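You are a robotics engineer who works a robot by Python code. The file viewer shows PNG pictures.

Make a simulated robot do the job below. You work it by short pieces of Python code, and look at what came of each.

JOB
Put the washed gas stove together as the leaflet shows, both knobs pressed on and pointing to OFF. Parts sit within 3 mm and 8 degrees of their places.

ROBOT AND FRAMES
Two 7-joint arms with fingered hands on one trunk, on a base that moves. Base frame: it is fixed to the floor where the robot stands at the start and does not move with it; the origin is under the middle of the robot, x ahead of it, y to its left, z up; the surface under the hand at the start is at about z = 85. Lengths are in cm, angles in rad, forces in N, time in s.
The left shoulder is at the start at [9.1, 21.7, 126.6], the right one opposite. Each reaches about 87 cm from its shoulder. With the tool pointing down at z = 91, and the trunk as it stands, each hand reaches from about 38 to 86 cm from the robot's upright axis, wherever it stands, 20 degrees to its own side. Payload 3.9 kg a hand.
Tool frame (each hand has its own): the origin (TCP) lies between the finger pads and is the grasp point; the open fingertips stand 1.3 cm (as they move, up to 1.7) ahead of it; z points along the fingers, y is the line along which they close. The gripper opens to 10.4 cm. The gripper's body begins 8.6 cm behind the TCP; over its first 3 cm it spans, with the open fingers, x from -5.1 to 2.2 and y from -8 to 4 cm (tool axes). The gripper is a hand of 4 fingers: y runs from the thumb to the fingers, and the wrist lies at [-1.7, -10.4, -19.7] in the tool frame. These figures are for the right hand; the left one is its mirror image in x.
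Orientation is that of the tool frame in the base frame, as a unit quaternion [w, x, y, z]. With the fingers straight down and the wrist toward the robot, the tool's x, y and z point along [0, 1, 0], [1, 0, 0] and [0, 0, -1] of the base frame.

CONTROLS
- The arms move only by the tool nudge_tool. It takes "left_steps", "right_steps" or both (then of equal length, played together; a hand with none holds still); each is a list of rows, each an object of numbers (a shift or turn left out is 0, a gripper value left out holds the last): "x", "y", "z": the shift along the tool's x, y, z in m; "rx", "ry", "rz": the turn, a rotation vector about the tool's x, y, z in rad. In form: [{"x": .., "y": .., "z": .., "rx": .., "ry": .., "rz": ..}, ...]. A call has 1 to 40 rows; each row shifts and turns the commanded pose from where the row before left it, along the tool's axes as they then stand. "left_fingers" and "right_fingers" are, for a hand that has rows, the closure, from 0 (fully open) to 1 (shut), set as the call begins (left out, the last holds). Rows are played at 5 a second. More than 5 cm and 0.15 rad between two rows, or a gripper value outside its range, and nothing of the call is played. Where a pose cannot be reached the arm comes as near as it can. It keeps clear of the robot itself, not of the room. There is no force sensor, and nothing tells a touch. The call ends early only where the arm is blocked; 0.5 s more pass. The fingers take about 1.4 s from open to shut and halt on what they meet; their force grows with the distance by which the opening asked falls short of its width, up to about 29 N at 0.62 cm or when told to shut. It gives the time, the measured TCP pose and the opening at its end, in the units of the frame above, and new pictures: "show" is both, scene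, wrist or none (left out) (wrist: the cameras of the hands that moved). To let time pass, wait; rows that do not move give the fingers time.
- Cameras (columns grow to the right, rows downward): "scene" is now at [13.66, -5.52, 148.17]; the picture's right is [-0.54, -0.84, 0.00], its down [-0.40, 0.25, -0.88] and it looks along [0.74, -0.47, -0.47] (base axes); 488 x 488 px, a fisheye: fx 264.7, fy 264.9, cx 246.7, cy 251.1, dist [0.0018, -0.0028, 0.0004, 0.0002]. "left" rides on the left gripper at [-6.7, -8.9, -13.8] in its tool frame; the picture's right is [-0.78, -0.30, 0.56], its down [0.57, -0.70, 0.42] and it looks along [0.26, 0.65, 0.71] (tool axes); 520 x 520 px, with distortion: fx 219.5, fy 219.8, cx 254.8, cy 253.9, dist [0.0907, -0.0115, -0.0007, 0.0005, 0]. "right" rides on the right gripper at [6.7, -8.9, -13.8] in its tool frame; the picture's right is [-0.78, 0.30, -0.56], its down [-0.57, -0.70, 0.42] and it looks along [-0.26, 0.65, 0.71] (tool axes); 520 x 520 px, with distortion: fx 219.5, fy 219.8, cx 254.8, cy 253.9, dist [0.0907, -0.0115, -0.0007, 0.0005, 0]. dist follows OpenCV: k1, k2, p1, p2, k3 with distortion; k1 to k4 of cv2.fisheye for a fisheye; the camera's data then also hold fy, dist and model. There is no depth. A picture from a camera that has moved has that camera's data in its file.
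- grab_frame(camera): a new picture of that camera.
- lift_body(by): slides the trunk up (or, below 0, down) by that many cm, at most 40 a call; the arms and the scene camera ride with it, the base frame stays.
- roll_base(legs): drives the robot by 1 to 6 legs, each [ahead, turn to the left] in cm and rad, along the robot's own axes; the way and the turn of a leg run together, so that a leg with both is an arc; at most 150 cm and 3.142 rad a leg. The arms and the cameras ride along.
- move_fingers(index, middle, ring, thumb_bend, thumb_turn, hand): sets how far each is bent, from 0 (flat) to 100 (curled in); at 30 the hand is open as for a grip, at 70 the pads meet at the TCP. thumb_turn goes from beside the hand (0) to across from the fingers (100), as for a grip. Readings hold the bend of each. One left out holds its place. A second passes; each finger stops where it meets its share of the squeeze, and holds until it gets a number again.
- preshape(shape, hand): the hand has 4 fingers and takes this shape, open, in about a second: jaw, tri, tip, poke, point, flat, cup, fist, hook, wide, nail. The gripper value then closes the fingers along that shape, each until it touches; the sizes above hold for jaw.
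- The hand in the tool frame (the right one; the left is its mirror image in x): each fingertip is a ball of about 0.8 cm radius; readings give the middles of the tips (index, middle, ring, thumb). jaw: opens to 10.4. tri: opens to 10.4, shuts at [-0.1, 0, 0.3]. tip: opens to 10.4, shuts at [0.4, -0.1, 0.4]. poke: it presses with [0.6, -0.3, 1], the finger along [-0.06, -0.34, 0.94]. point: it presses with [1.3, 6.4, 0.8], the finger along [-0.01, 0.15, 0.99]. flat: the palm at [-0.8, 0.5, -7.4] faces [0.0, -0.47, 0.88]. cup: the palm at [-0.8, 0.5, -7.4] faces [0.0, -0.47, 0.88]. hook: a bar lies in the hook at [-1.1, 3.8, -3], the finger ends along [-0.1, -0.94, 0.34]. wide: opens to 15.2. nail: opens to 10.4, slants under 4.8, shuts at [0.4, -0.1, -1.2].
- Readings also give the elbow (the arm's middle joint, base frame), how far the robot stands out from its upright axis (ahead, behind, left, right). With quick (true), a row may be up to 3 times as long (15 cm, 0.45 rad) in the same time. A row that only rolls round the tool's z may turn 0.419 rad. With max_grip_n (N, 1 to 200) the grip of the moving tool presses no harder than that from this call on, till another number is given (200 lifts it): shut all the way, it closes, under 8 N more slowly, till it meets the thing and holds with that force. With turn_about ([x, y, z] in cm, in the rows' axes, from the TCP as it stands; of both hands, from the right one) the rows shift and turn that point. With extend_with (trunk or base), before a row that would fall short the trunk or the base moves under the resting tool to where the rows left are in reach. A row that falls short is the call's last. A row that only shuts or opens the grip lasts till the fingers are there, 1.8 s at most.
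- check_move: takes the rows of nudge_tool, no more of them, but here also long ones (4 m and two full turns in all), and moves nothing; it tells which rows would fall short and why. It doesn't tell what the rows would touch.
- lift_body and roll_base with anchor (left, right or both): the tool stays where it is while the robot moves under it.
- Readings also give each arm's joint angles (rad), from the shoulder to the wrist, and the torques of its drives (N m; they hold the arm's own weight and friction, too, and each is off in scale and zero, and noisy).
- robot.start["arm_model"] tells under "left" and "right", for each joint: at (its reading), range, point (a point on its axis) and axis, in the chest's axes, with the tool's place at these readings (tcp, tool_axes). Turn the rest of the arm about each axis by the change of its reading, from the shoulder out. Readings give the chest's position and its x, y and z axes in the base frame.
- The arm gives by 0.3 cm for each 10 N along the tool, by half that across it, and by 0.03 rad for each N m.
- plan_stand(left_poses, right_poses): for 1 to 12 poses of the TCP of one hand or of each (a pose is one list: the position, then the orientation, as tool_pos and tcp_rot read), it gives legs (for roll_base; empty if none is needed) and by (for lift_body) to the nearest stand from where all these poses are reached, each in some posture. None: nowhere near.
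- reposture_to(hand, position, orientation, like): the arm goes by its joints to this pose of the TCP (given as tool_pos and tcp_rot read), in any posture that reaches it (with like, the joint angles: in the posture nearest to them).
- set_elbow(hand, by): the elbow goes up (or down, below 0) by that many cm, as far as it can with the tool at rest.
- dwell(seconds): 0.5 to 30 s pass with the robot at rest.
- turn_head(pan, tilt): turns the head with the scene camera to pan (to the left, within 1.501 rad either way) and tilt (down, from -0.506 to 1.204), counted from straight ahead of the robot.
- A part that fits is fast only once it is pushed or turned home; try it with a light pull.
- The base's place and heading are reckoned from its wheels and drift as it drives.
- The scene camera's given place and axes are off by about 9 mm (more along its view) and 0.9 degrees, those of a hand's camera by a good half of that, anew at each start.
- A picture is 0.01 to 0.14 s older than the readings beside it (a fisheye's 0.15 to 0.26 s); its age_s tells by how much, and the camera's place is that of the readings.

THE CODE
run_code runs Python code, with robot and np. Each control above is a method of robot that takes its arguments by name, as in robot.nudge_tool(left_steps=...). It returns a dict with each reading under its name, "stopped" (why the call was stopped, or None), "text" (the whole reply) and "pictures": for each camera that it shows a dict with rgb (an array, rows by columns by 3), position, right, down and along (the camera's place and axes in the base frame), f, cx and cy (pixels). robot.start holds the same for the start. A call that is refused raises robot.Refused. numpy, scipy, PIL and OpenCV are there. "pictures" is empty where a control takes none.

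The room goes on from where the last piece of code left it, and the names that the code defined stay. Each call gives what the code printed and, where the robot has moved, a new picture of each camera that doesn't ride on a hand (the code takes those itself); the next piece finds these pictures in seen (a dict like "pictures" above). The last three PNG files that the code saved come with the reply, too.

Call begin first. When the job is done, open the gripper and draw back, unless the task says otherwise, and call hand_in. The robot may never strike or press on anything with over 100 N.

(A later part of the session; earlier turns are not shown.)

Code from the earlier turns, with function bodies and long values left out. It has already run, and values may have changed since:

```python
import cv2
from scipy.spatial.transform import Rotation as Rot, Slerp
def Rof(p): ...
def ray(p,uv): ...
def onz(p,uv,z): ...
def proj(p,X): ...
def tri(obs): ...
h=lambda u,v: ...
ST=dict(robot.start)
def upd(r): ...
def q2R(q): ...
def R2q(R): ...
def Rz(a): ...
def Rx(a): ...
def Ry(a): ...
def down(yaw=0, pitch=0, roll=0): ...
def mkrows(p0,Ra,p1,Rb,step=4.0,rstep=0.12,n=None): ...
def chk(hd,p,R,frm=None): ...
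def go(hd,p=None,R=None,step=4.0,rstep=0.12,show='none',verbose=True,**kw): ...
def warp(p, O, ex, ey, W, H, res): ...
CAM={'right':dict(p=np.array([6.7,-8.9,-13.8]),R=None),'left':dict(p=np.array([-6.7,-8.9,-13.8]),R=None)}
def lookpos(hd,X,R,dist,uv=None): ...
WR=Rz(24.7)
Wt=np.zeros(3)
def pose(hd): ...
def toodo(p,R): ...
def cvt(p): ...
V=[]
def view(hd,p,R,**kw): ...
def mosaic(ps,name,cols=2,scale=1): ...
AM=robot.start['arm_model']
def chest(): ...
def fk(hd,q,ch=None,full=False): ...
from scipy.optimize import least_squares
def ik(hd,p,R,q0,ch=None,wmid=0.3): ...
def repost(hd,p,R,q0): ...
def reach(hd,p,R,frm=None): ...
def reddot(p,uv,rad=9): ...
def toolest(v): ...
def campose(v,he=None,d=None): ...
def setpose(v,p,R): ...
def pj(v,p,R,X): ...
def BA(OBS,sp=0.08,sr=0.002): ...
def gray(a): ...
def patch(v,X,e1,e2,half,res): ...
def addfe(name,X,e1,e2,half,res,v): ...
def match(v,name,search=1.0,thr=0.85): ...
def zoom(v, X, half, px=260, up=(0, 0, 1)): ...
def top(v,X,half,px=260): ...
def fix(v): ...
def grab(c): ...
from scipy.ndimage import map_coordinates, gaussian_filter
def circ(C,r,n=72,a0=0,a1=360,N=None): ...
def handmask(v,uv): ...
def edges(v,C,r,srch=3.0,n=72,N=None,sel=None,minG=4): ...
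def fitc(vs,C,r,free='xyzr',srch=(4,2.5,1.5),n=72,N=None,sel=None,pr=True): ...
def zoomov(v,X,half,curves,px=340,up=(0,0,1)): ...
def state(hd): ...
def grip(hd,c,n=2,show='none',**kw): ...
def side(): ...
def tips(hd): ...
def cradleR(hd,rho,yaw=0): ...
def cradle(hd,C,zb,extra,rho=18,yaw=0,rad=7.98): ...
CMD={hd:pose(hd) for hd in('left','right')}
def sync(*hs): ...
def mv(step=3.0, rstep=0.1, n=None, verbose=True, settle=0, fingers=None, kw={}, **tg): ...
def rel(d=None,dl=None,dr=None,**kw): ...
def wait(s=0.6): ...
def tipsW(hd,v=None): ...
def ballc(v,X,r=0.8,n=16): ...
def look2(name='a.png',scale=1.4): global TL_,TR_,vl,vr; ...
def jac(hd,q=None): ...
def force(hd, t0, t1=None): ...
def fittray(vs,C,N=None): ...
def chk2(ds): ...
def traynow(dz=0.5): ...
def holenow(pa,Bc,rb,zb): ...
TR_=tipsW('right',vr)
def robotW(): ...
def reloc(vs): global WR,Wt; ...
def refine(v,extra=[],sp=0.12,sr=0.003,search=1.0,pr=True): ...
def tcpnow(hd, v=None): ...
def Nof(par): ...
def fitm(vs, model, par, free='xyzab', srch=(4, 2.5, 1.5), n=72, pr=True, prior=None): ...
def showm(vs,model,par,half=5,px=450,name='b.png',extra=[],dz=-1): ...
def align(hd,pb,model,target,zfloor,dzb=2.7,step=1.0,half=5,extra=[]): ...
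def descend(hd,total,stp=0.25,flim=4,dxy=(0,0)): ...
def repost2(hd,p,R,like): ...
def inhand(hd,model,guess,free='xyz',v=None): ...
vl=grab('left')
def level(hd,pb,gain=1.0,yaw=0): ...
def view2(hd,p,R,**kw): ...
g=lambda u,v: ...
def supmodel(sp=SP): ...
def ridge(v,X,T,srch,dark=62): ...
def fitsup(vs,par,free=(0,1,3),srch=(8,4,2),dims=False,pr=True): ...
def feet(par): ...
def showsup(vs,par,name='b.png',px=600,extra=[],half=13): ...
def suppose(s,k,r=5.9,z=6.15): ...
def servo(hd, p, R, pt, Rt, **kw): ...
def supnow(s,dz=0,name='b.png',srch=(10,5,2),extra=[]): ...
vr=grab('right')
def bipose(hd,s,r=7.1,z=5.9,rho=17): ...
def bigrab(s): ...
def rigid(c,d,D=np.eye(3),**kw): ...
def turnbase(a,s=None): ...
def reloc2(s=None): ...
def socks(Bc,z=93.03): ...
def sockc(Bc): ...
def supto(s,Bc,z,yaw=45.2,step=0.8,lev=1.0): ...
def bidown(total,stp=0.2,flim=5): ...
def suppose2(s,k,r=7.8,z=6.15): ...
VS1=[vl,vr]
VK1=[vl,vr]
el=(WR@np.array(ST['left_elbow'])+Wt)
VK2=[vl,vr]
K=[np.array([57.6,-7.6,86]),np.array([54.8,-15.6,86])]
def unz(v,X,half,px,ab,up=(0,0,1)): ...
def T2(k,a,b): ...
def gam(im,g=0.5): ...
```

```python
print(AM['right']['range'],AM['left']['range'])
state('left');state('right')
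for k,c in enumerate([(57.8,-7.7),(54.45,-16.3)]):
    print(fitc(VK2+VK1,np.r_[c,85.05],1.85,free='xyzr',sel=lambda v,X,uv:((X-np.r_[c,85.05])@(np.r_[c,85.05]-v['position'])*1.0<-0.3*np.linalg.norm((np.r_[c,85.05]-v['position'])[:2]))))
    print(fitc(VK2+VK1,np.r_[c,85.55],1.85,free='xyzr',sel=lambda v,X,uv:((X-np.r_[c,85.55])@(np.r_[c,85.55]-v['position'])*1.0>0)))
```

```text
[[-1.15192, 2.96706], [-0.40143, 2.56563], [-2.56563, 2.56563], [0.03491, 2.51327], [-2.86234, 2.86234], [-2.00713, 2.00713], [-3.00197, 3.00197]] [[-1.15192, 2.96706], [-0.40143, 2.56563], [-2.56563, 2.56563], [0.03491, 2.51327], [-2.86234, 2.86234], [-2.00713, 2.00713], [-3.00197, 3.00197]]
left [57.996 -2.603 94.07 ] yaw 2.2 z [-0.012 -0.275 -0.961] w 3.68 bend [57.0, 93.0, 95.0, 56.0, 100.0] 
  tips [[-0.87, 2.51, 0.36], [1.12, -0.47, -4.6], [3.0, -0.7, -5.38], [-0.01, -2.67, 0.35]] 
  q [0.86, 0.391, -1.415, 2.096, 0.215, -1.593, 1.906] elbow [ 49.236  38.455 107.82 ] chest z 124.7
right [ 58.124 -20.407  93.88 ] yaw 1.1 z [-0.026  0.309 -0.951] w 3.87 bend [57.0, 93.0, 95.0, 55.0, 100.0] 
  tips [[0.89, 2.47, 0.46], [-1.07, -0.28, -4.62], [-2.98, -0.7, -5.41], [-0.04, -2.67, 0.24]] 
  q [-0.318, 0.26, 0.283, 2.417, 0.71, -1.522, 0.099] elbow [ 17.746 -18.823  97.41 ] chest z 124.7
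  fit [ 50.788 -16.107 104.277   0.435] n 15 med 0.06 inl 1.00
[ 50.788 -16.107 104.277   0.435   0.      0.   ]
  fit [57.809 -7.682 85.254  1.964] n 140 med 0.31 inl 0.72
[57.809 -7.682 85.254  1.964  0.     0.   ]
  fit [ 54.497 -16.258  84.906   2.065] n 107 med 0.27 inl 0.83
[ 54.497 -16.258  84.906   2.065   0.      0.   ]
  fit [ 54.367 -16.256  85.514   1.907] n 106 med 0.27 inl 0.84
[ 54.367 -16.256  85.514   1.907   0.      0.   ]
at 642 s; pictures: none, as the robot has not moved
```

```python
KG=dict(R=1.9,t=0.5,L=1.8,w=0.65,H=2.05,m0=0.4,m1=1.68,mw=0.17)
def kR(k): return Rot.from_rotvec([k[4],k[5],0]).as_matrix()@Rz(k[3])
def kW(k,P): return np.array(P)@kR(k).T+k[:3]
def kloc(g):
    a=np.radians(np.arange(0,360,7.5));c=np.c_[np.cos(a),np.sin(a)]*g['R']
    disc=np.r_[np.c_[c,0*a],np.c_[c,0*a+g['t']]]
    bar=np.array([[sx*g['L'],sy*g['w'],z] for sx in(-1,1) for sy in(-1,1) for z in(g['t'],g['H'])])
    mark=np.array([[g['m0'],-g['mw'],g['H']],[g['m1'],-g['mw'],g['H']],[g['m1'],g['mw'],g['H']],[g['m0'],g['mw'],g['H']]])
    return [disc,bar,mark]
def ksil(v,k,g,sp=1.5):
    P=kloc(g);U=[proj(v,kW(k,p)).astype('f4') for p in P];H=[cv2.convexHull(u,returnPoints=False).ravel() for u in U];out=[]
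    for j in range(3):
        h=H[j];cen=U[j][h].mean(0)
        for a,b in zip(h,np.roll(h,-1)):
            e=U[j][b]-U[j][a];L=np.linalg.norm(e)
            if L<0.3: continue
            nr=np.array([e[1],-e[0]])/L
            if nr@(U[j][a]-cen)<0: nr=-nr
            n=max(1,int(L/sp))
            for f in (np.arange(n)+.5)/n:
                uv=U[j][a]+f*e
                if j>0 and L>5 and min(f,1-f)*L<1.0: continue
                if j<2 and cv2.pointPolygonTest(U[1-j][H[1-j]],(float(uv[0]),float(uv[1])),True)>-1.0: continue
                out.append((j,a,b,f,uv,nr))
    return out
def fitk(vs,k,free=(0,1,2,3),geo=(),srch=(4,2.5,1.5),pr=True,g=None,ret=False,minG=4):
    k=np.array(list(k)+[0,0],float)[:6];g=dict(g or KG);free=list(free)
    for sr in srch:
        D=[]
        for v in vs:
            if 'gy' not in v: v['gy']=gaussian_filter(v['rgb'].astype('f4').mean(2),0.5)
            S=ksil(v,k,g);uv=np.array([o[4] for o in S]);nr=np.array([o[5] for o in S]);J=np.array([o[0] for o in S])
            s=np.arange(-sr,sr+.01,0.1);Q=uv[:,None]+s[None,:,None]*nr[:,None]
            pf=map_coordinates(v['gy'],[Q[...,1],Q[...,0]],order=3,mode='nearest');gr=np.gradient(pf,0.1,axis=1)*np.where(J==2,-1,1)[:,None]
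            j=gr.argmax(1);ok=(j>0)&(j<len(s)-1)&(gr.max(1)>np.where(J==2,15,minG))&(uv.min(1)>3)&(uv.max(1)<516)
            D.append((v,[S[i][:4] for i in np.where(ok)[0]],(uv+s[j][:,None]*nr)[ok],nr[ok]))
        def f(x):
            p=k.copy();p[free]=x[:len(free)];gg=dict(g);gg.update(zip(geo,x[len(free):]));P=[kW(p,q) for q in kloc(gg)];r=[]
            for v,S,e,nr in D:
                if len(S)<2: continue
                X=np.array([P[j][a]*(1-f_)+P[j][b]*f_ for j,a,b,f_ in S]);r.append(((proj(v,X)-e)*nr).sum(1))
            return np.concatenate(r)
        s_=least_squares(f,np.r_[k[free],[g[n] for n in geo]],loss='cauchy',f_scale=0.3);k[free]=s_.x[:len(free)];g.update(zip(geo,s_.x[len(free):]))
    if pr: print('  knob',k[:4],'tilt',np.degrees(k[4:]).round(1),'n',[len(d[1]) for d in D],'med %.2f inl %.2f'%(np.median(np.abs(s_.fun)),np.mean(np.abs(s_.fun)<0.5)),{n:round(g[n],2) for n in geo})
    return (k,g) if ret else k
def showk(vs,k,name='b.png',half=3.2,px=450,extra=[],g=None,cols=None,dz=1,gm=0.65):
    ims=[]
    for v in vs:
        P=[kW(k,q) for q in kloc(g or KG)];S=ksil(v,k,g or KG,2.5);X=np.array([P[j][a]*(1-f)+P[j][b]*f for j,a,b,f,_,_ in S])
        ims.append(gam(zoomov(v,k[:3]+[0,0,dz],half,[X]+extra,px),gm))
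    if name: mosaic(ims,name,cols=cols or len(vs))
    return ims
k1=fitk(VK2,[57.8,-7.7,85.05,-33]);k2=fitk(VK2,[54.45,-16.3,85.05,33])
geo=('R','t','L','w','H','m0','m1','mw')
k1,g1=fitk(VK2,k1,geo=geo,ret=True,srch=(2,1.5));k2,g2=fitk(VK2,k2,geo=geo,ret=True,srch=(2,1.5))
fitk(VK2+VK1,k1,free=(0,1,3),geo=geo);fitk(VK2+VK1,k2,free=(0,1,3),geo=geo)
mosaic(showk(VK2,k1,None,g=g1)+showk(VK2,k2,None,g=g2),'b.png')
```

```text
knob [ 57.839  -7.693  84.917 -31.832] tilt [0. 0.] n [70, 44] med 0.35 inl 0.60 {}
  knob [ 54.261 -16.335  85.248  31.559] tilt [0. 0.] n [58, 69] med 0.26 inl 0.76 {}
  knob [ 57.871  -7.682  84.467 -33.655] tilt [0. 0.] n [68, 62] med 0.16 inl 0.79 {'R': np.float64(1.96), 't': np.float64(0.76), 'L': np.float64(1.83), 'w': np.float64(0.56), 'H': np.float64(2.52), 'm0': np.float64(0.48), 'm1': np.float64(1.73), 'mw': np.float64(0.16)}
  knob [ 54.335 -16.319  85.132  32.428] tilt [0. 0.] n [69, 71] med 0.13 inl 0.81 {'R': np.float64(1.96), 't': np.float64(0.27), 'L': np.float64(1.79), 'w': np.float64(0.61), 'H': np.float64(2.15), 'm0': np.float64(0.45), 'm1': np.float64(1.68), 'mw': np.float64(0.16)}
  knob [ 57.826  -7.672  84.467 -34.027] tilt [0. 0.] n [65, 63, 47, 50] med 0.25 inl 0.71 {'R': np.float64(1.95), 't': np.float64(0.79), 'L': np.float64(1.8), 'w': np.float64(0.53), 'H': np.float64(2.58), 'm0': np.float64(0.38), 'm1': np.float64(1.62), 'mw': np.float64(0.17)}
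  knob [ 54.381 -16.268  85.132  33.314] tilt [0. 0.] n [69, 80, 87, 58] med 0.35 inl 0.66 {'R': np.float64(2.0), 't': np.float64(-0.03), 'L': np.float64(1.71), 'w': np.float64(0.57), 'H': np.float64(2.2), 'm0': np.float64(0.4), 'm1': np.float64(1.63), 'mw': np.float64(0.15)}
at 642 s; pictures: b.png
```

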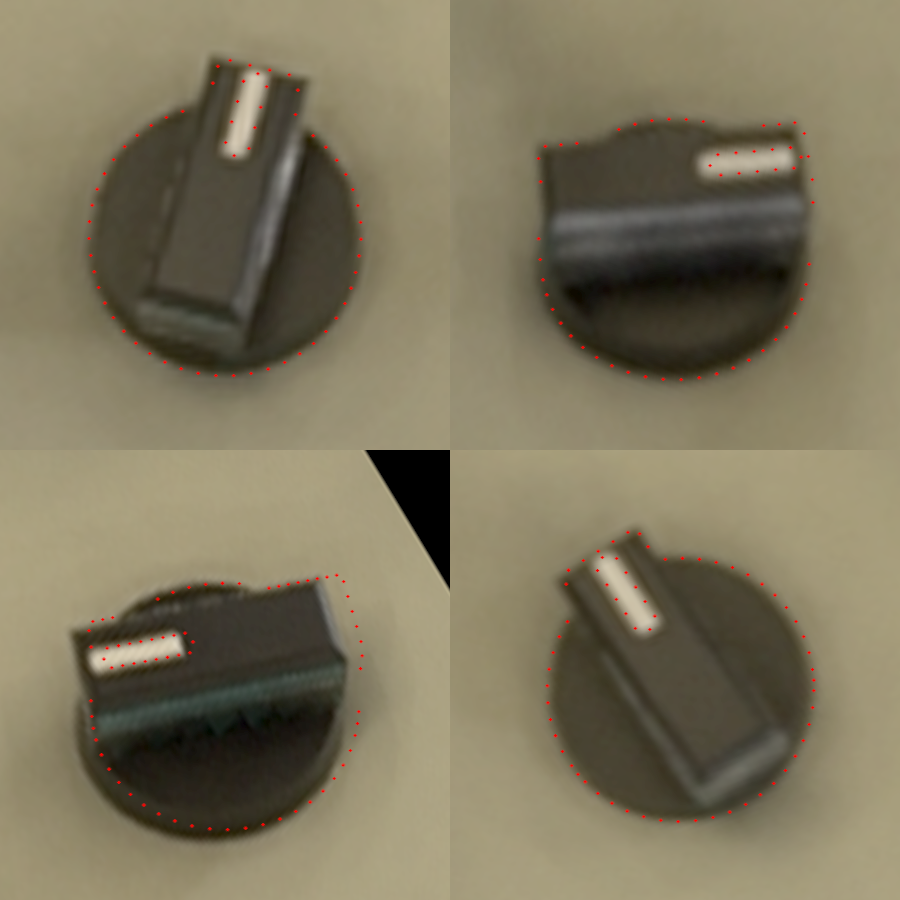

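```python
def kdata(v,k,g,sr,minG=4):
    if 'gy' not in v: v['gy']=gaussian_filter(v['rgb'].astype('f4').mean(2),0.5)
    S=ksil(v,k,g);uv=np.array([o[4] for o in S]);nr=np.array([o[5] for o in S]);J=np.array([o[0] for o in S])
    s=np.arange(-sr,sr+.01,0.1);Q=uv[:,None]+s[None,:,None]*nr[:,None]
    pf=map_coordinates(v['gy'],[Q[...,1],Q[...,0]],order=3,mode='nearest');gr=np.gradient(pf,0.1,axis=1)*np.where(J==2,-1,1)[:,None]
    j=gr.argmax(1);ok=(j>0)&(j<len(s)-1)&(gr.max(1)>np.where(J==2,15,minG))&(uv.min(1)>3)&(uv.max(1)<516)
    return [S[i][:4] for i in np.where(ok)[0]],(uv+s[j][:,None]*nr)[ok],nr[ok]
def kres(v,k,g,d):
    S,e,nr=d;P=[kW(k,q) for q in kloc(g)];X=np.array([P[j][a]*(1-f_)+P[j][b]*f_ for j,a,b,f_ in S]);return ((proj(v,X)-e)*nr).sum(1)
items=[(v,np.array([57.83,-7.69,85.05,-33.5,0,0])) for v in VK2+VK1]+[(v,np.array([54.35,-16.3,85.05,32.8,0,0])) for v in VK2+VK1]
g=dict(KG)
for sr in (4,2.5,1.5,1.5):
    D=[kdata(v,k,g,sr) for v,k in items]
    def f(x):
        gg=dict(zip(geo,x[:8]));r=[]
        for i,(v,k) in enumerate(items):
            p=k.copy();p[:2]=x[10+2*i:12+2*i];p[3]=x[8+(i>=4)];r.append(kres(v,p,gg,D[i]))
        return np.concatenate(r)
    x=np.r_[[g[n] for n in geo],items[0][1][3],items[4][1][3],np.concatenate([k[:2] for v,k in items])]
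    s_=least_squares(f,x,loss='cauchy',f_scale=0.3);x=s_.x;g=dict(zip(geo,x[:8]))
    for i,(v,k) in enumerate(items): k[:2]=x[10+2*i:12+2*i];k[3]=x[8+(i>=4)]
print({n:round(float(g[n]),3) for n in g},np.median(np.abs(s_.fun)));print(np.array([k[:4] for v,k in items]))
KG={n:float(g[n]) for n in g}
mosaic(sum([showk([v],k,None) for v,k in items],[]),'b.png',cols=4,scale=0.8)
for hd,p,yw in [('right',[57.8,-7.7,86.9],56.5),('right',[54.35,-16.3,86.9],122.8),('right',[54.35,-16.3,86.9],-57),('right',[54.35,-16.3,86.9],-100),('right',[55.2,43.2,95],90),('right',[55.2,51.6,95],90),('left',[54.35,-16.3,86.9],-57),('left',[55.2,51.6,95],-90),('left',[55.2,43.2,95],-90)]:
    q,e,m,el=ik(hd,np.array(p),down(yw),np.array(ST[hd+'_joint angles']));print(hd,p,yw,q.round(2),e,m,el.round(0))
```

```text
{'R': 1.94, 't': 0.593, 'L': 1.749, 'w': 0.565, 'H': 2.482, 'm0': 0.384, 'm1': 1.614, 'mw': 0.158} 0.11850626810102377
[[ 57.734  -7.64   85.05  -34.041]
 [ 57.625  -7.91   85.05  -34.041]
 [ 57.582  -7.698  85.05  -34.041]
 [ 57.67   -7.791  85.05  -34.041]
 [ 54.486 -16.073  85.05   33.29 ]
 [ 54.315 -16.329  85.05   33.29 ]
 [ 54.353 -16.116  85.05   33.29 ]
 [ 54.351 -16.235  85.05   33.29 ]]
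right [57.8, -7.7, 86.9] 56.5 [-0.17  1.03 -0.37  2.35  0.98 -0.97 -0.27] 0.0 0.17 [ 23. -35. 109.]
right [54.35, -16.3, 86.9] 122.8 [ 0.34  1.42 -0.71  2.06  1.94 -1.28 -1.63] 0.0 0.45 [ 32. -39. 120.]
right [54.35, -16.3, 86.9] -57 [-0.45  0.09 -0.39  2.26 -0.67 -1.58  1.16] 0.0 0.25 [ 14. -12.  97.]
right [54.35, -16.3, 86.9] -100 [-0.22 -0.19 -0.26  2.01 -0.91 -1.95  1.62] 0.0 0.06 [22. -5. 96.]
right [55.2, 43.2, 95] 90 [ 1.43  0.05 -1.47  1.51  1.22 -0.77  0.25] 0.0 0.45 [ 54.  -2. 120.]
right [55.2, 51.6, 95] 90 [ 1.6  -0.28 -1.49  1.03  1.5  -0.7   0.07] 0.01 0.12 [ 49.   8. 122.]
left [54.35, -16.3, 86.9] -57 [ 1.07  0.07 -1.57  1.62  0.47 -1.01  1.03] 0.0 0.47 [ 51.  28. 110.]
left [55.2, 51.6, 95] -90 [ 0.18  1.91 -0.86  1.74 -0.51  1.07  1.06] 0.0 0.65 [ 27.  62. 133.]
left [55.2, 43.2, 95] -90 [-0.32  1.42  0.15  2.18  1.97 -1.24 -1.2 ] 0.0 0.33 [ 23.  62. 120.]
at 642 s; pictures: b.png
```

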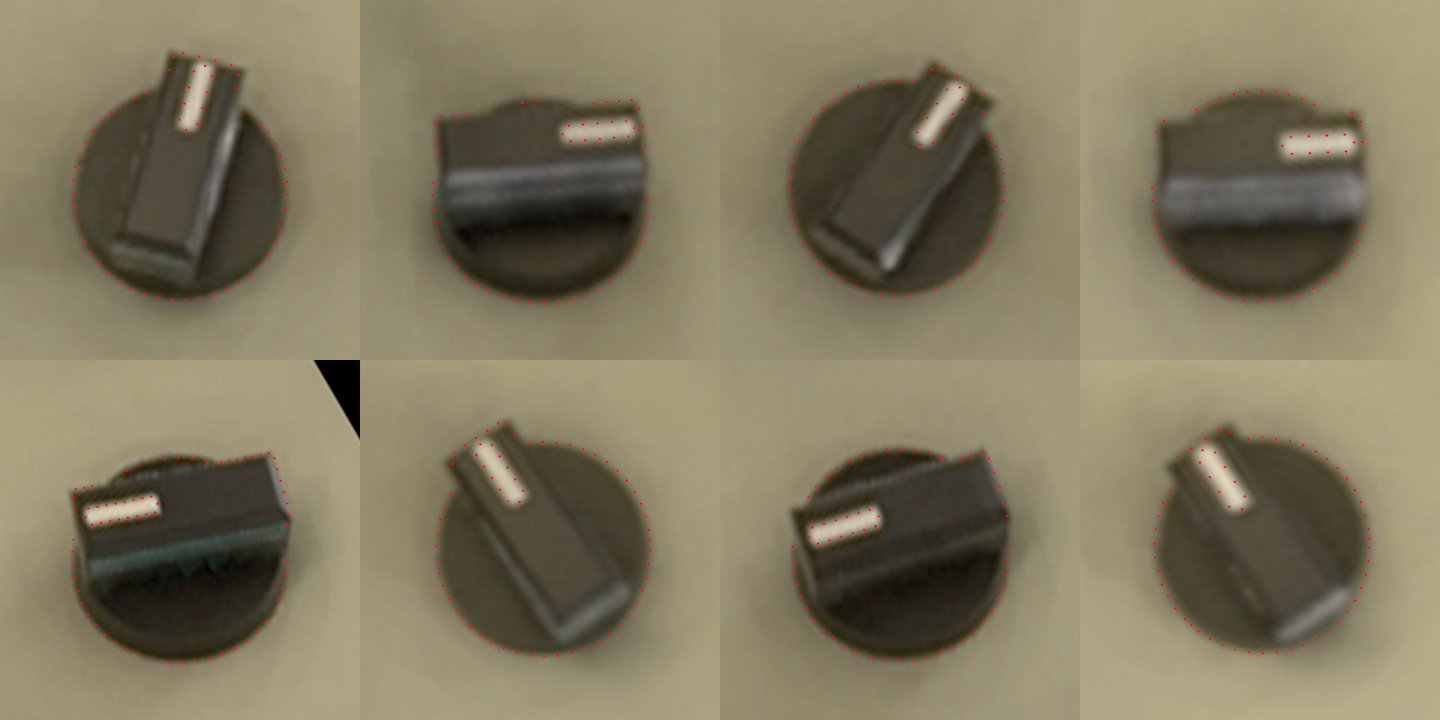

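```python
k1=np.array([57.65,-7.76,85.05,-34.0,0,0]);k2=np.array([54.38,-16.19,85.05,33.3,0,0])
KG.update(H=2.45)
mv(left=([60,10,99],None),right=([58,-20.4,99],None),settle=0)
upd(robot.preshape(shape='tri',hand='right'))
def kgrip(k,h=2.0,x=-0.15):
    R=down(k[3]+90);return k[:3]+[0,0,h]-R@np.array([x,0,0]),R
p,R=kgrip(k1)
if reach('right',p+[0,0,6],R):
    mv(right=(p+[0,0,6],R),fingers=dict(right=0.6),settle=2)
state('right');look2('a.png')
for v in (vl,vr): fitk([v],k1,free=(0,1,3))
```

```text
left at [59.718  9.995 99.18 ] err [-0.282 -0.005  0.18 ] rot [0. 0. 0.] w 3.68 elbow [ 45.  51. 112.] t 643.8
  right at [ 57.787 -20.299  98.89 ] err [-0.213  0.101 -0.11 ] rot [ 0.06  0.14 -0.24] w 3.87 elbow [ 20. -20.  98.] t 643.8
  right at [57.545 -7.396 92.95 ] err [ 0.019  0.281 -0.1  ] rot [ 0.11 -0.01  0.  ] w 4.21 elbow [ 22. -24.  99.] t 648.2
right [57.545 -7.396 92.95 ] yaw 56.0 z [ 0.     0.002 -1.   ] w 4.21 bend [55.0, 54.0, 95.0, 53.0, 100.0] 
  tips [[0.98, 2.79, 0.43], [-1.14, 2.81, 0.41], [-2.97, -0.72, -5.28], [0.06, -2.87, 0.32]] 
  q [-0.204, 0.468, -0.11, 2.443, 0.833, -1.539, -0.456] elbow [ 21.535 -23.685  98.89 ] chest z 124.9
tipsL [62.321  9.11  98.907 57.109  9.74  98.81 ] tipsR [58.267 -4.509 92.49  55.865 -9.716 92.596] gap 16.54
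 fing [-0.87, 2.51, 0.36] [-0.01, -2.67, 0.35] [0.98, 2.79, 0.43] [0.06, -2.87, 0.32]
 tq [10.83, 2.66, 6.25, 6.66, -1.47, 0.3, 0.12] [5.08, 3.33, 3.49, 6.27, -0.38, 0.43, 0.06]
  knob [ 57.696  -7.666  85.05  -34.186] tilt [0. 0.] n [82] med 0.27 inl 0.79 {}
  knob [ 57.651  -7.811  85.05  -33.113] tilt [0. 0.] n [49] med 0.18 inl 0.88 {}
at 648 s; pictures: scene, a.png
```

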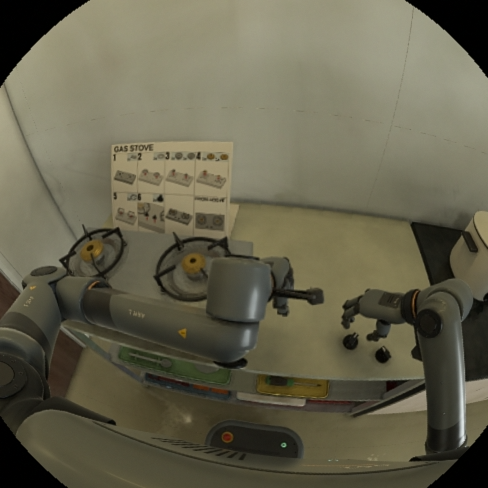

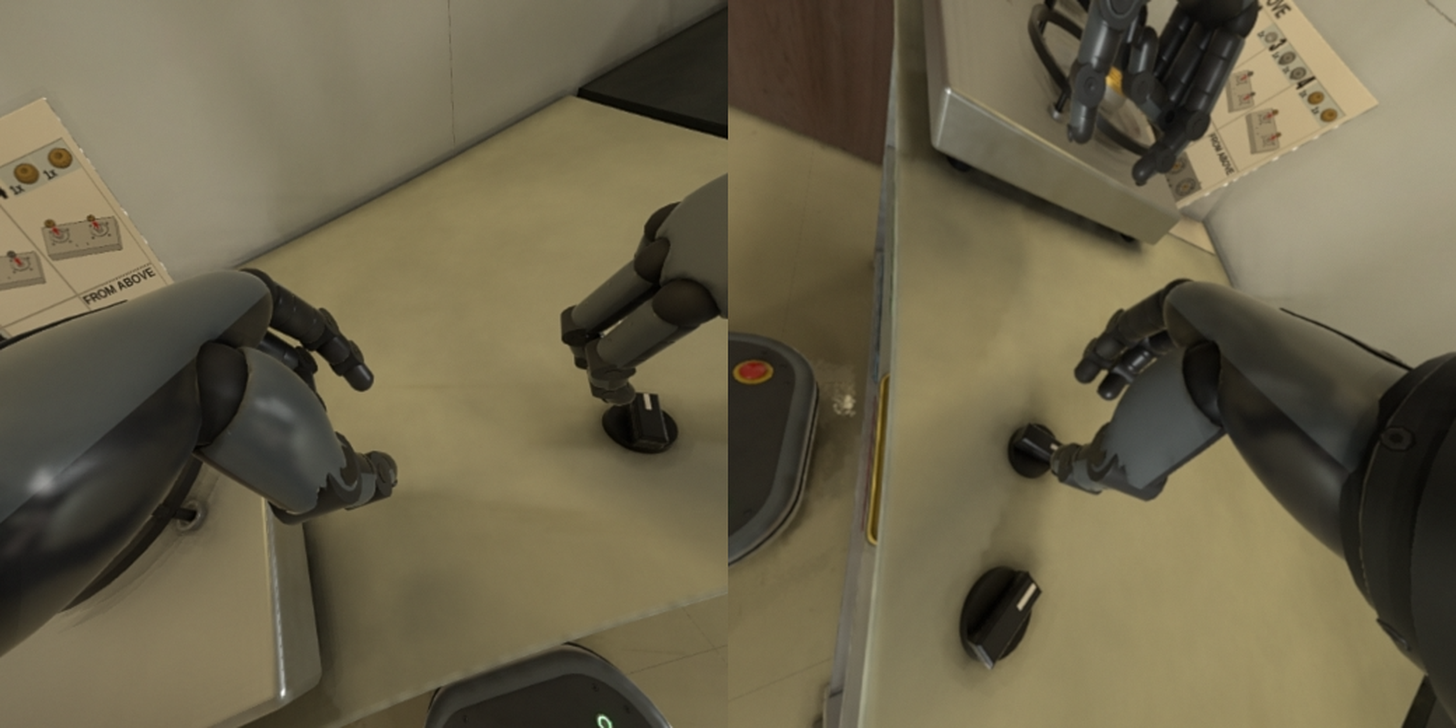

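```python
k1=np.array([57.66,-7.78,85.05,-33.8,0,0]);p,R=kgrip(k1)
mv(right=(p+[0,0,2.5],R),fingers=dict(right=0.68),settle=2,step=1.5)
look2(None);ka=fitk([vr],k1,free=(0,1,3));fitk([vl],k1,free=(0,1,3))
pc,Rc=tcpnow('right',vr);pt,Rt=kgrip(np.r_[ka[:3],k1[3],0,0]);print(pc,pt)
servo('right',pc,Rc,pt,Rt,step=0.7,settle=2)
look2('a.png');ka=fitk([vr],k1,free=(0,1,3));fitk([vl],k1,free=(0,1,3))
print('tips in knob frame',((TR_-ka[:3])@kR(ka)).round(2))
showk([vl,vr],ka,'b.png',half=4,px=550,extra=[TR_])
```

```text
right at [57.653 -7.698 89.48 ] err [ 0.118 -0.002 -0.07 ] rot [ 0.11 -0.01 -0.2 ] w 3.29 elbow [ 20. -23.  99.] t 649.2
tipsL [62.33   9.125 98.896 57.118  9.755 98.8  ] tipsR [58.232 -5.03  89.013 56.24  -9.741 89.161] gap 16.83
 fing [-0.87, 2.51, 0.36] [-0.01, -2.67, 0.35] [0.95, 2.47, 0.45] [-0.03, -2.55, 0.3]
 tq [10.68, 2.24, 5.94, 6.57, -1.49, 0.34, 0.0] [4.74, 2.35, 3.24, 6.28, -0.36, 0.57, 0.05]
  knob [ 57.759  -7.898  85.05  -36.058] tilt [0. 0.] n [53] med 0.11 inl 0.85 {}
  knob [ 57.684  -7.66   85.05  -33.397] tilt [0. 0.] n [73] med 0.19 inl 0.90 {}
[57.64  -7.61  89.461] [57.634 -7.815 87.05 ]
  right at [57.595 -7.858 86.9  ] err [ 0.066  0.044 -0.239] rot [ 0.18  0.09 -0.11] w 3.29 elbow [ 19. -23.  99.] t 650.5
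tipsL [62.33   9.114 98.907 57.118  9.744 98.81 ] tipsR [58.192 -5.191 86.452 56.226 -9.913 86.598] gap 16.98
 fing [-0.87, 2.51, 0.36] [-0.01, -2.67, 0.35] [0.95, 2.47, 0.45] [-0.03, -2.55, 0.3]
 tq [10.93, 2.81, 5.74, 6.6, -1.47, 0.35, 0.06] [3.99, 3.19, 3.54, 6.97, -0.26, 0.44, 0.04]
  knob [ 57.612  -7.803  85.05  -37.909] tilt [0. 0.] n [56] med 0.22 inl 0.82 {}
  knob [ 57.7    -7.658  85.05  -33.708] tilt [0. 0.] n [68] med 0.23 inl 0.79 {}
tips in knob frame [[-1.15  2.42  1.4 ]
 [ 0.97  2.51  1.43]
 [ 3.01 -0.5   7.22]
 [ 0.2  -2.52  1.55]]
at 651 s; pictures: scene, a.png, b.png
```

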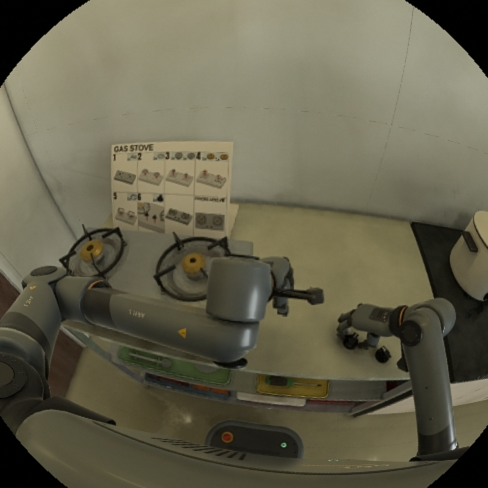

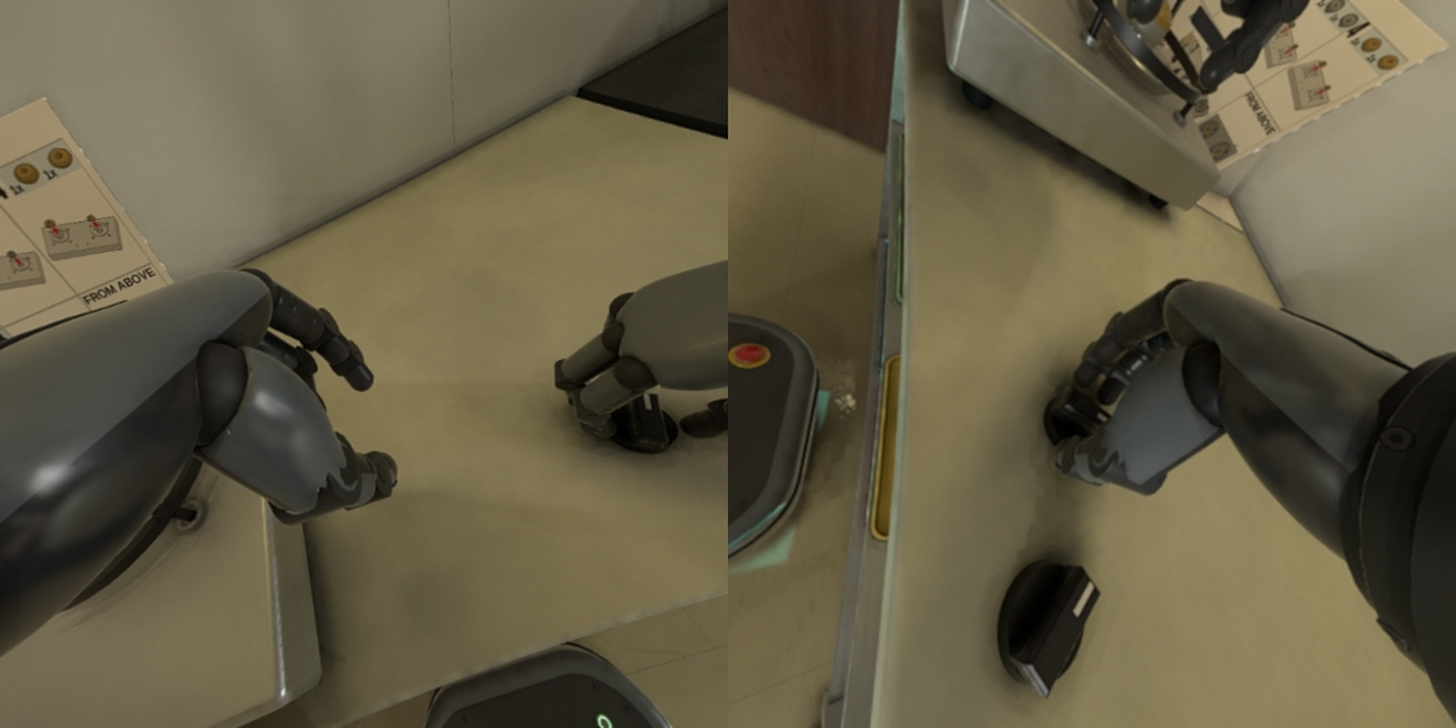

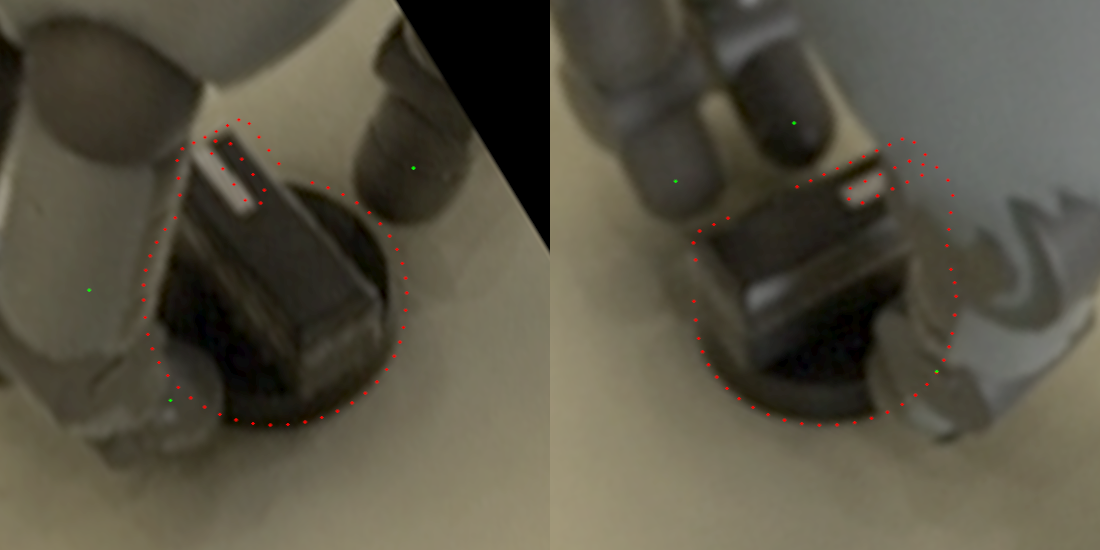

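```python
rel(dr=[0.03,0.03,0.25],n=1,settle=2)
grip('right',0.82,n=2);grip('right',1.0,n=4,max_grip_n=8);wait(0.5);state('right')
grip('right',1.0,n=3,max_grip_n=18);wait(0.5);state('right')
look2(None);kb=fitk([vl],k1,free=(0,1,3));print('tips in knob frame',((TR_-kb[:3])@kR(kb)).round(2))
im0=showk([vl,vr],kb,None,half=4,px=500,extra=[TR_])
rel(dr=[0,0,2.5],step=0.6,settle=2);look2(None)
kc=fitk([vl,vr],kb+[0,0,2.5,0,0,0],free=range(6));print('tips in knob frame',((TR_-kc[:3])@kR(kc)).round(2))
mosaic(im0+showk([vl,vr],kc,None,half=4,px=500,extra=[TR_]),'b.png')
```

```text
right at [57.835 -7.757 87.29 ] err [ 0.276  0.115 -0.099] rot [ 0.18  0.09 -0.11] w 3.29 elbow [ 20. -23.  99.] t 651.2
right [57.844 -7.752 87.29 ] yaw 56.3 z [ 0.     0.002 -1.   ] w 0.92 bend [67.0, 67.0, 100.0, 66.0, 100.0] 
  tips [[0.78, 1.23, 0.37], [-1.16, 1.19, 0.34], [-3.01, -0.56, -6.3], [0.02, -1.45, 0.3]] 
  q [-0.262, 0.45, -0.157, 2.327, 0.789, -1.408, -0.572] elbow [ 19.786 -23.3    98.92 ] chest z 124.74
right [57.844 -7.752 87.29 ] yaw 56.3 z [ 0.     0.002 -1.   ] w 0.75 bend [67.0, 67.0, 100.0, 66.0, 100.0] 
  tips [[0.78, 1.23, 0.37], [-1.13, 1.13, 0.4], [-2.98, -0.39, -6.37], [-0.04, -1.32, 0.34]] 
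  q [-0.262, 0.45, -0.157, 2.327, 0.789, -1.408, -0.572] elbow [ 19.786 -23.3    98.92 ] chest z 124.74
tipsL [62.33   9.125 98.901 57.118  9.755 98.805] tipsR [57.84  -6.32  86.845 57.11  -8.897 86.873] gap 17.05
 fing [-0.87, 2.51, 0.36] [-0.01, -2.67, 0.35] [0.78, 1.23, 0.37] [-0.04, -1.32, 0.34]
 tq [10.9, 2.26, 5.81, 6.41, -1.44, 0.31, 0.09] [4.46, 2.75, 3.55, 6.84, -0.27, 0.46, 0.04]
  knob [ 57.694  -7.742  85.05  -33.5  ] tilt [0. 0.] n [58] med 0.12 inl 0.83 {}
tips in knob frame [[-0.66  1.27  1.8 ]
 [ 1.25  1.16  1.76]
 [ 3.11 -0.37  8.53]
 [ 0.15 -1.29  1.82]]
  right at [57.628 -7.621 89.78 ] err [ 0.069  0.25  -0.109] rot [ 0.18  0.09 -0.11] w 0.75 elbow [ 20. -23.  99.] t 657.5
tipsL [62.33   9.125 98.901 57.118  9.755 98.805] tipsR [57.685 -6.117 89.48  56.952 -8.694 89.508] gap 16.85
 fing [-0.87, 2.51, 0.36] [-0.01, -2.67, 0.35] [0.78, 1.23, 0.37] [-0.04, -1.32, 0.34]
 tq [10.78, 2.31, 5.72, 6.48, -1.45, 0.29, -0.01] [5.06, 3.32, 3.69, 6.53, -0.19, 0.43, 0.05]
  knob [ 57.638  -7.693  87.524 -36.654] tilt [-0.7  1.6] n [66, 48] med 0.17 inl 0.85 {}
tips in knob frame [[-0.93  1.24  1.98]
 [ 0.98  1.24  1.97]
 [ 2.82 -0.36  8.72]
 [ 0.02 -1.26  1.95]]
at 658 s; pictures: scene, b.png
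```

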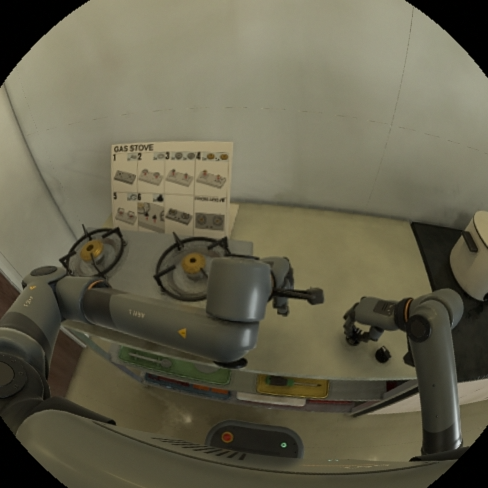

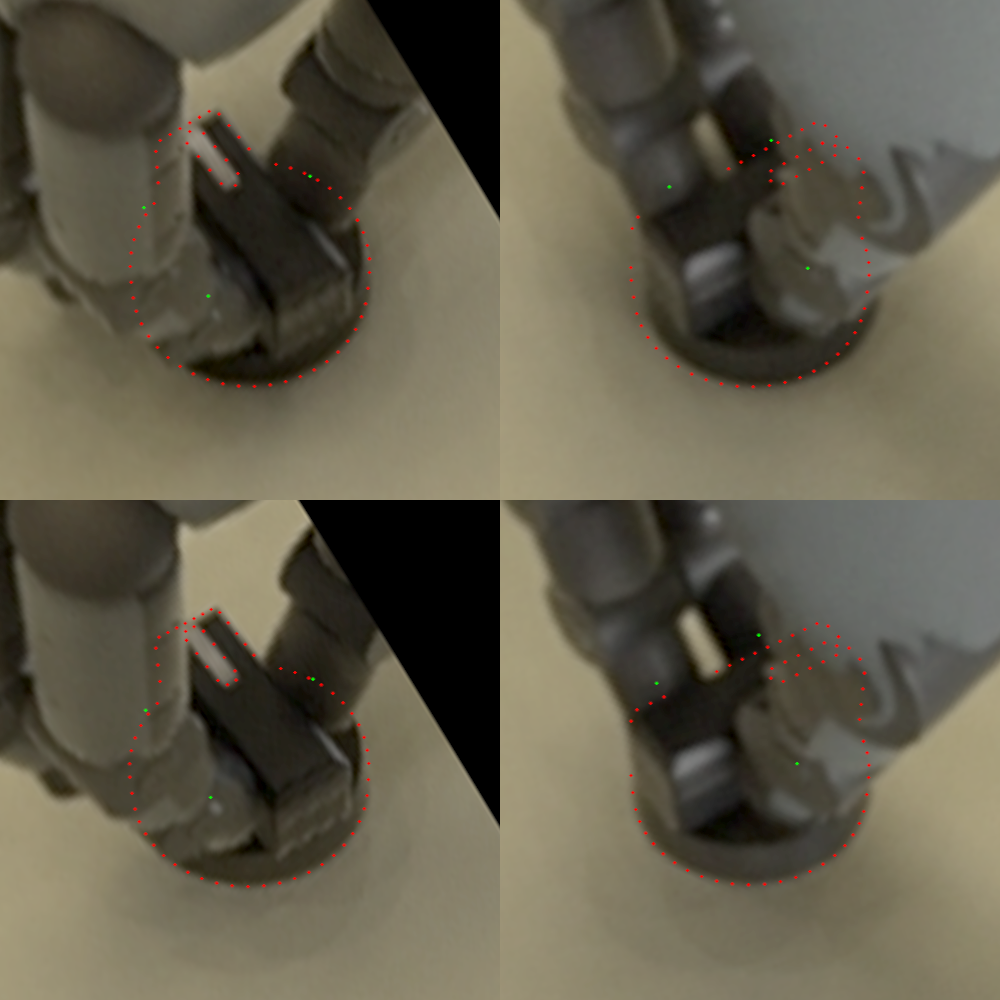

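```python
def kin(k,v=None):
    p,R=tcpnow('right',v or vr);return (k[:3]-p)@R,R.T@kR(k)
KIN=kin(kc);print(KIN)
def chest_at(h):
    c,h0=robotW();c=np.r_[c,0];cp,cR=chest();D=Rz(h-h0);return D@(cp-c)+c,D@cR
def camuv(hd,p,R,X):
    c=(np.array(X)-(p+R@CAM[hd]['p']))@(R@CAM[hd]['R']);n=c[:2]/c[2];r2=n@n;return (n*(1+0.0907*r2-0.0115*r2*r2)*219.5+254).round(0),np.linalg.norm(c).round(1)
for h in (30,40):
    ch=chest_at(h)
    for y in (51.6,43.2):
        q,e,m,el=ik('right',np.array([55.2,y,95.5]),down(90),np.array(ST['right_joint angles']),ch);print(h,y,q.round(2),e,m,el.round(0))
    for p,yw,pt,ro in [([46,66,98],-10,45,0),([45,66,98],-20,40,0),([44,64,97],-15,35,0),([46,64,99],-30,40,0),([44,62,96],0,40,0)]:
        R=down(yw,pt,ro);p=np.array(p,float);q,e,m,el=ik('left',p,R,np.array(ST['left_joint angles']),ch)
        print('  L',p,yw,pt,q.round(2),e,m,el.round(0),'cam',(p+R@CAM['left']['p']).round(0),[camuv('left',p,R,[55.2,y,94]) for y in (51.6,43.2)])
# left wall / door
v=VS1[1];print(onz(v,[(850-728)/1.4,355/1.4],0),onz(v,[(735-728)/1.4,378/1.4],0))
print(onz(vr,[(880-728)/1.4,163/1.4],0),onz(vr,[(735-728)/1.4,112/1.4],0))
```

```text
(array([-0.06 , -0.108,  2.324]), array([[-0.999, -0.051, -0.014],
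       [-0.052,  0.998,  0.026],
       [ 0.013,  0.026, -1.   ]]))
30 51.6 [ 1.16  0.44 -1.28  1.69  0.93 -0.94  0.49] 0.0 0.82 [ 62.   6. 116.]
30 43.2 [ 0.98  0.67 -1.21  2.01  0.85 -1.01  0.5 ] 0.0 0.51 [ 63.  -2. 114.]
  L [46. 66. 98.] -10 45 [-0.32  1.06 -0.09  1.72 -0.37  0.62  1.24] 0.0 0.8 [ -4.  54. 111.] cam [ 29.  62. 102.] [(array([381., 229.]), np.float64(29.1)), (array([454., 180.]), np.float64(33.1))]
  L [45. 66. 98.] -20 40 [ 0.05  1.66 -0.78  1.8   0.47  0.75  0.71] 0.0 0.72 [  0.  61. 125.] cam [ 28.  65. 103.] [(array([347., 231.]), np.float64(31.5)), (array([397., 191.]), np.float64(35.9))]
  L [44. 64. 97.] -15 35 [-0.38  1.27 -0.13  1.79 -0.36  0.6   1.31] 0.0 0.73 [ -5.  56. 116.] cam [ 28.  61. 103.] [(array([331., 223.]), np.float64(30.6)), (array([384., 179.]), np.float64(34.3))]
  L [46. 64. 99.] -30 40 [ 0.15  1.58 -0.79  1.68  0.19  0.88  0.92] 0.0 0.83 [  2.  61. 123.] cam [ 29.  66. 104.] [(array([325., 255.]), np.float64(31.3)), (array([365., 218.]), np.float64(36.0))]
  L [44. 62. 96.] 0 40 [-0.49  0.8   0.08  1.9  -0.94  0.48  1.62] 0.0 0.61 [ -6.  47. 106.] cam [ 28.  55. 101.] [(array([347., 220.]), np.float64(27.9)), (array([425., 168.]), np.float64(30.2))]
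40 51.6 [ 1.03  0.67 -1.21  1.86  0.85 -0.98  0.58] 0.0 0.65 [ 65.   7. 115.]
40 43.2 [ 0.78  0.85 -1.06  2.15  0.77 -1.06  0.54] 0.0 0.36 [ 64.  -1. 112.]
  L [46. 66. 98.] -10 45 [ 0.15  1.28 -0.68  1.74  0.14  0.52  0.9 ] 0.0 0.77 [ -5.  57. 115.] cam [ 29.  62. 102.] [(array([381., 229.]), np.float64(29.1)), (array([454., 180.]), np.float64(33.1))]
  L [45. 66. 98.] -20 40 [ 0.35  1.36 -0.86  1.62  0.    0.72  1.06] 0.0 0.89 [ -3.  59. 118.] cam [ 28.  65. 103.] [(array([347., 231.]), np.float64(31.5)), (array([397., 191.]), np.float64(35.9))]
  L [44. 64. 97.] -15 35 [ 0.21  1.41 -0.76  1.78 -0.06  0.52  1.12] 0.0 0.73 [ -5.  58. 119.] cam [ 28.  61. 103.] [(array([331., 223.]), np.float64(30.6)), (array([384., 179.]), np.float64(34.3))]
  L [46. 64. 99.] -30 40 [ 0.49  1.31 -0.95  1.52 -0.11  0.89  1.14] 0.0 0.99 [ -0.  60. 118.] cam [ 29.  66. 104.] [(array([325., 255.]), np.float64(31.3)), (array([365., 218.]), np.float64(36.0))]
  L [44. 62. 96.] 0 40 [-0.18  1.08 -0.36  1.91 -0.44  0.26  1.28] 0.0 0.61 [ -8.  51. 110.] cam [ 28.  55. 101.] [(array([347., 220.]), np.float64(27.9)), (array([425., 168.]), np.float64(30.2))]
[ 34.673 128.462   0.   ] [  5.565 126.564   0.   ]
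[ 49.462 123.409  -0.   ] [ 13.654 119.625   0.   ]
at 658 s; pictures: none, as the robot has not moved
```

```python
mv(left=([60,10,107],None),right=([57.6,-7.7,104],down(60)),settle=0)
turnbase(0.525)
print(pose('left')[0],pose('right')[0])
Lw=(np.array([46,63,97.]),down(-5,38))
if reach('left',Lw[0]+[0,0,10],Lw[1]):
    mv(left=(Lw[0]+[0,0,10],Lw[1]),settle=0)
    state('left')
    if reach('left',*Lw): mv(left=Lw,settle=1)
if reach('right',[55.2,45,104],down(90)): mv(right=([55.2,45,104],down(90)),settle=2)
state('left');state('right')
reloc2()
```

```text
left at [ 60.119   9.918 106.98 ] err [ 0.119 -0.082 -0.02 ] rot [0. 0. 0.] w 3.68 elbow [ 47.  49. 112.] t 659.1
  right at [ 57.759  -7.406 101.41 ] err [ 0.159  0.294 -2.59 ] rot [ 0.12  0.11 -0.46] w 0.75 elbow [ 29. -16.  96.] t 659.1
None [17.76  10.851] 29.262138103620856
[ 55.488  30.76  106.98 ] [ 61.953  14.563 101.43 ]
  NOT in reach [ 46.  63. 107.] left hand would fall short: row 2, 3, 4 (row 2: the arm would meet the robot's body; short by 7.9 cm and 0.192 rad; another posture of the arm reaches the last pose; with extend_with the robot looks for a place from which the rows are in reach)
  NOT in reach [ 55.2  45.  104. ] right hand would fall short: row 3, 4 (row 3: the arm would meet the other arm; short by 3.9 cm and 0.0 rad; the last pose is in reach with the trunk moved by -10.0 cm; with extend_with the robot looks for a place from which the rows are in reach)
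left [ 55.488  30.76  106.98 ] yaw 31.4 z [ 0.123 -0.246 -0.962] w 3.68 bend [57.0, 93.0, 95.0, 56.0, 100.0] 
  tips [[-0.87, 2.51, 0.36], [1.12, -0.47, -4.6], [3.0, -0.7, -5.38], [-0.01, -2.67, 0.35]] 
  q [0.805, 0.747, -0.967, 2.512, 0.541, -1.74, 1.681] elbow [ 25.311  58.107 111.62 ] chest z 124.54
right [ 61.953  14.563 101.43 ] yaw 88.8 z [-0.002 -0.    -1.   ] w 0.75 bend [67.0, 67.0, 100.0, 66.0, 100.0] 
  tips [[0.78, 1.23, 0.37], [-1.13, 1.13, 0.4], [-2.98, -0.39, -6.37], [-0.04, -1.32, 0.34]] 
  q [0.042, 0.178, 0.054, 2.512, 0.829, -2.012, -0.48] elbow [41.104 -7.229 96.03 ] chest z 124.54
tipsL [ 58.166  31.263 106.852  53.312  29.263 106.752] tipsR [ 61.184  15.815 101.106  61.953  13.249 101.137] gap 15.73
 fing [-0.87, 2.51, 0.36] [-0.01, -2.67, 0.35] [0.78, 1.23, 0.37] [-0.04, -1.32, 0.34]
 tq [10.93, 1.9, 5.98, 5.23, -1.38, 0.36, -0.01] [6.59, 1.33, 1.61, 5.03, -0.04, 0.51, 0.03]
  refine left 27 med 0.06 max 0.18 [ 0.077  0.183 -0.028 -0.019 -0.033 -0.295]
  refine right 3 med 0.02 max 0.02 [ 0.192  0.185  0.083  0.018  0.245 -0.345]
reloc [0.135 0.184 0.028] -0.31999143105912725
tipsL [ 58.392  31.415 106.852  53.526  29.442 106.752] tipsR [ 61.324  15.95  101.106  62.079  13.38  101.137] gap 15.76
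 fing [-0.87, 2.51, 0.36] [-0.01, -2.67, 0.35] [0.78, 1.23, 0.37] [-0.04, -1.32, 0.34]
 tq [10.93, 1.9, 5.98, 5.23, -1.38, 0.36, -0.01] [6.59, 1.33, 1.61, 5.03, -0.04, 0.51, 0.03]
  refine left 27 med 0.07 max 0.18 [-0.073 -0.029 -0.005 -0.012  0.008  0.048]
  refine right 3 med 0.07 max 0.22 [ 0.005  0.022  0.023  0.007  0.094 -0.061]
(array([17.872, 11.229]), np.float64(28.94214667256172))
at 662 s; pictures: scene, a.png
```

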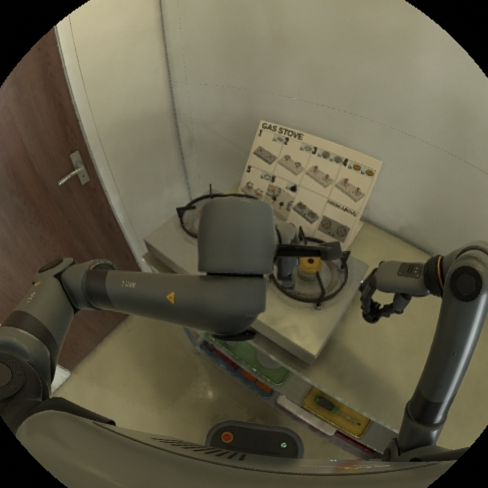

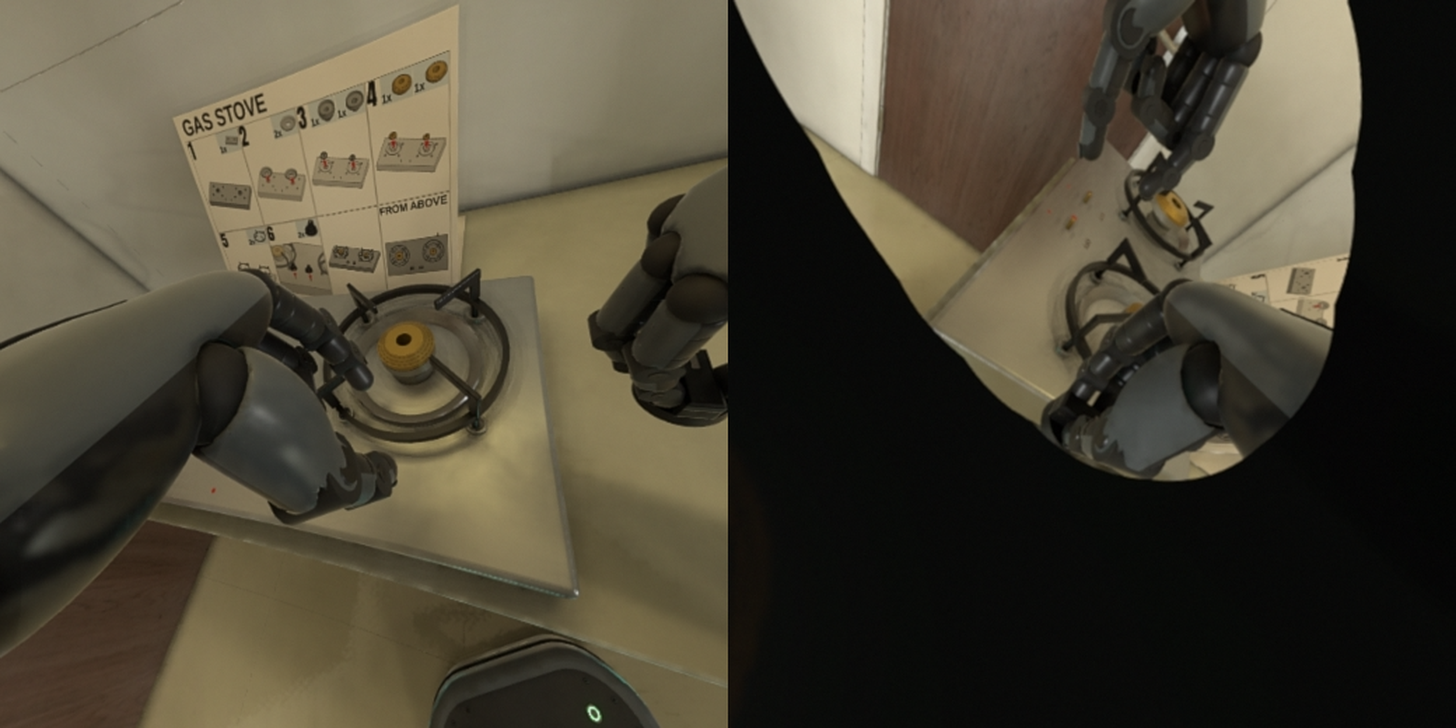

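```python
r=upd(robot.set_elbow(hand='right',by=20));print(r['stopped']);wait(0.5);sync();state('right')
def chkpath(hd,wps):
    p,R=CMD[hd];rows=[]
    for p2,R2 in wps:
        p2=np.array(p2,float);rows+=mkrows(p,R,p2,R2,step=5,rstep=0.15);p,R=p2,R2
    tx=robot.check_move(**{hd+'_steps':rows})['text'];print(len(rows),tx.split('\n')[0][:400]);return tx.startswith('every row')
chkpath('left',[([58,62,108],down(25,10)),([50,68,106],down(10,30)),Lw])
chkpath('left',[([58,62,108],down(25,10)),([46,68,104],down(10,20)),([46,65,97],down(0,30))])
```

```text
None
right [ 62.077  14.712 101.43 ] yaw 88.5 z [-0.002 -0.    -1.   ] w 0.75 bend [67.0, 67.0, 100.0, 66.0, 100.0] 
  tips [[0.78, 1.23, 0.37], [-1.13, 1.13, 0.4], [-2.98, -0.39, -6.37], [-0.04, -1.32, 0.34]] 
  q [0.042, 0.178, 0.054, 2.512, 0.829, -2.012, -0.48] elbow [41.115 -6.981 96.03 ] chest z 124.67
13 every row is in reach
12 every row is in reach
at 663 s; pictures: scene
```

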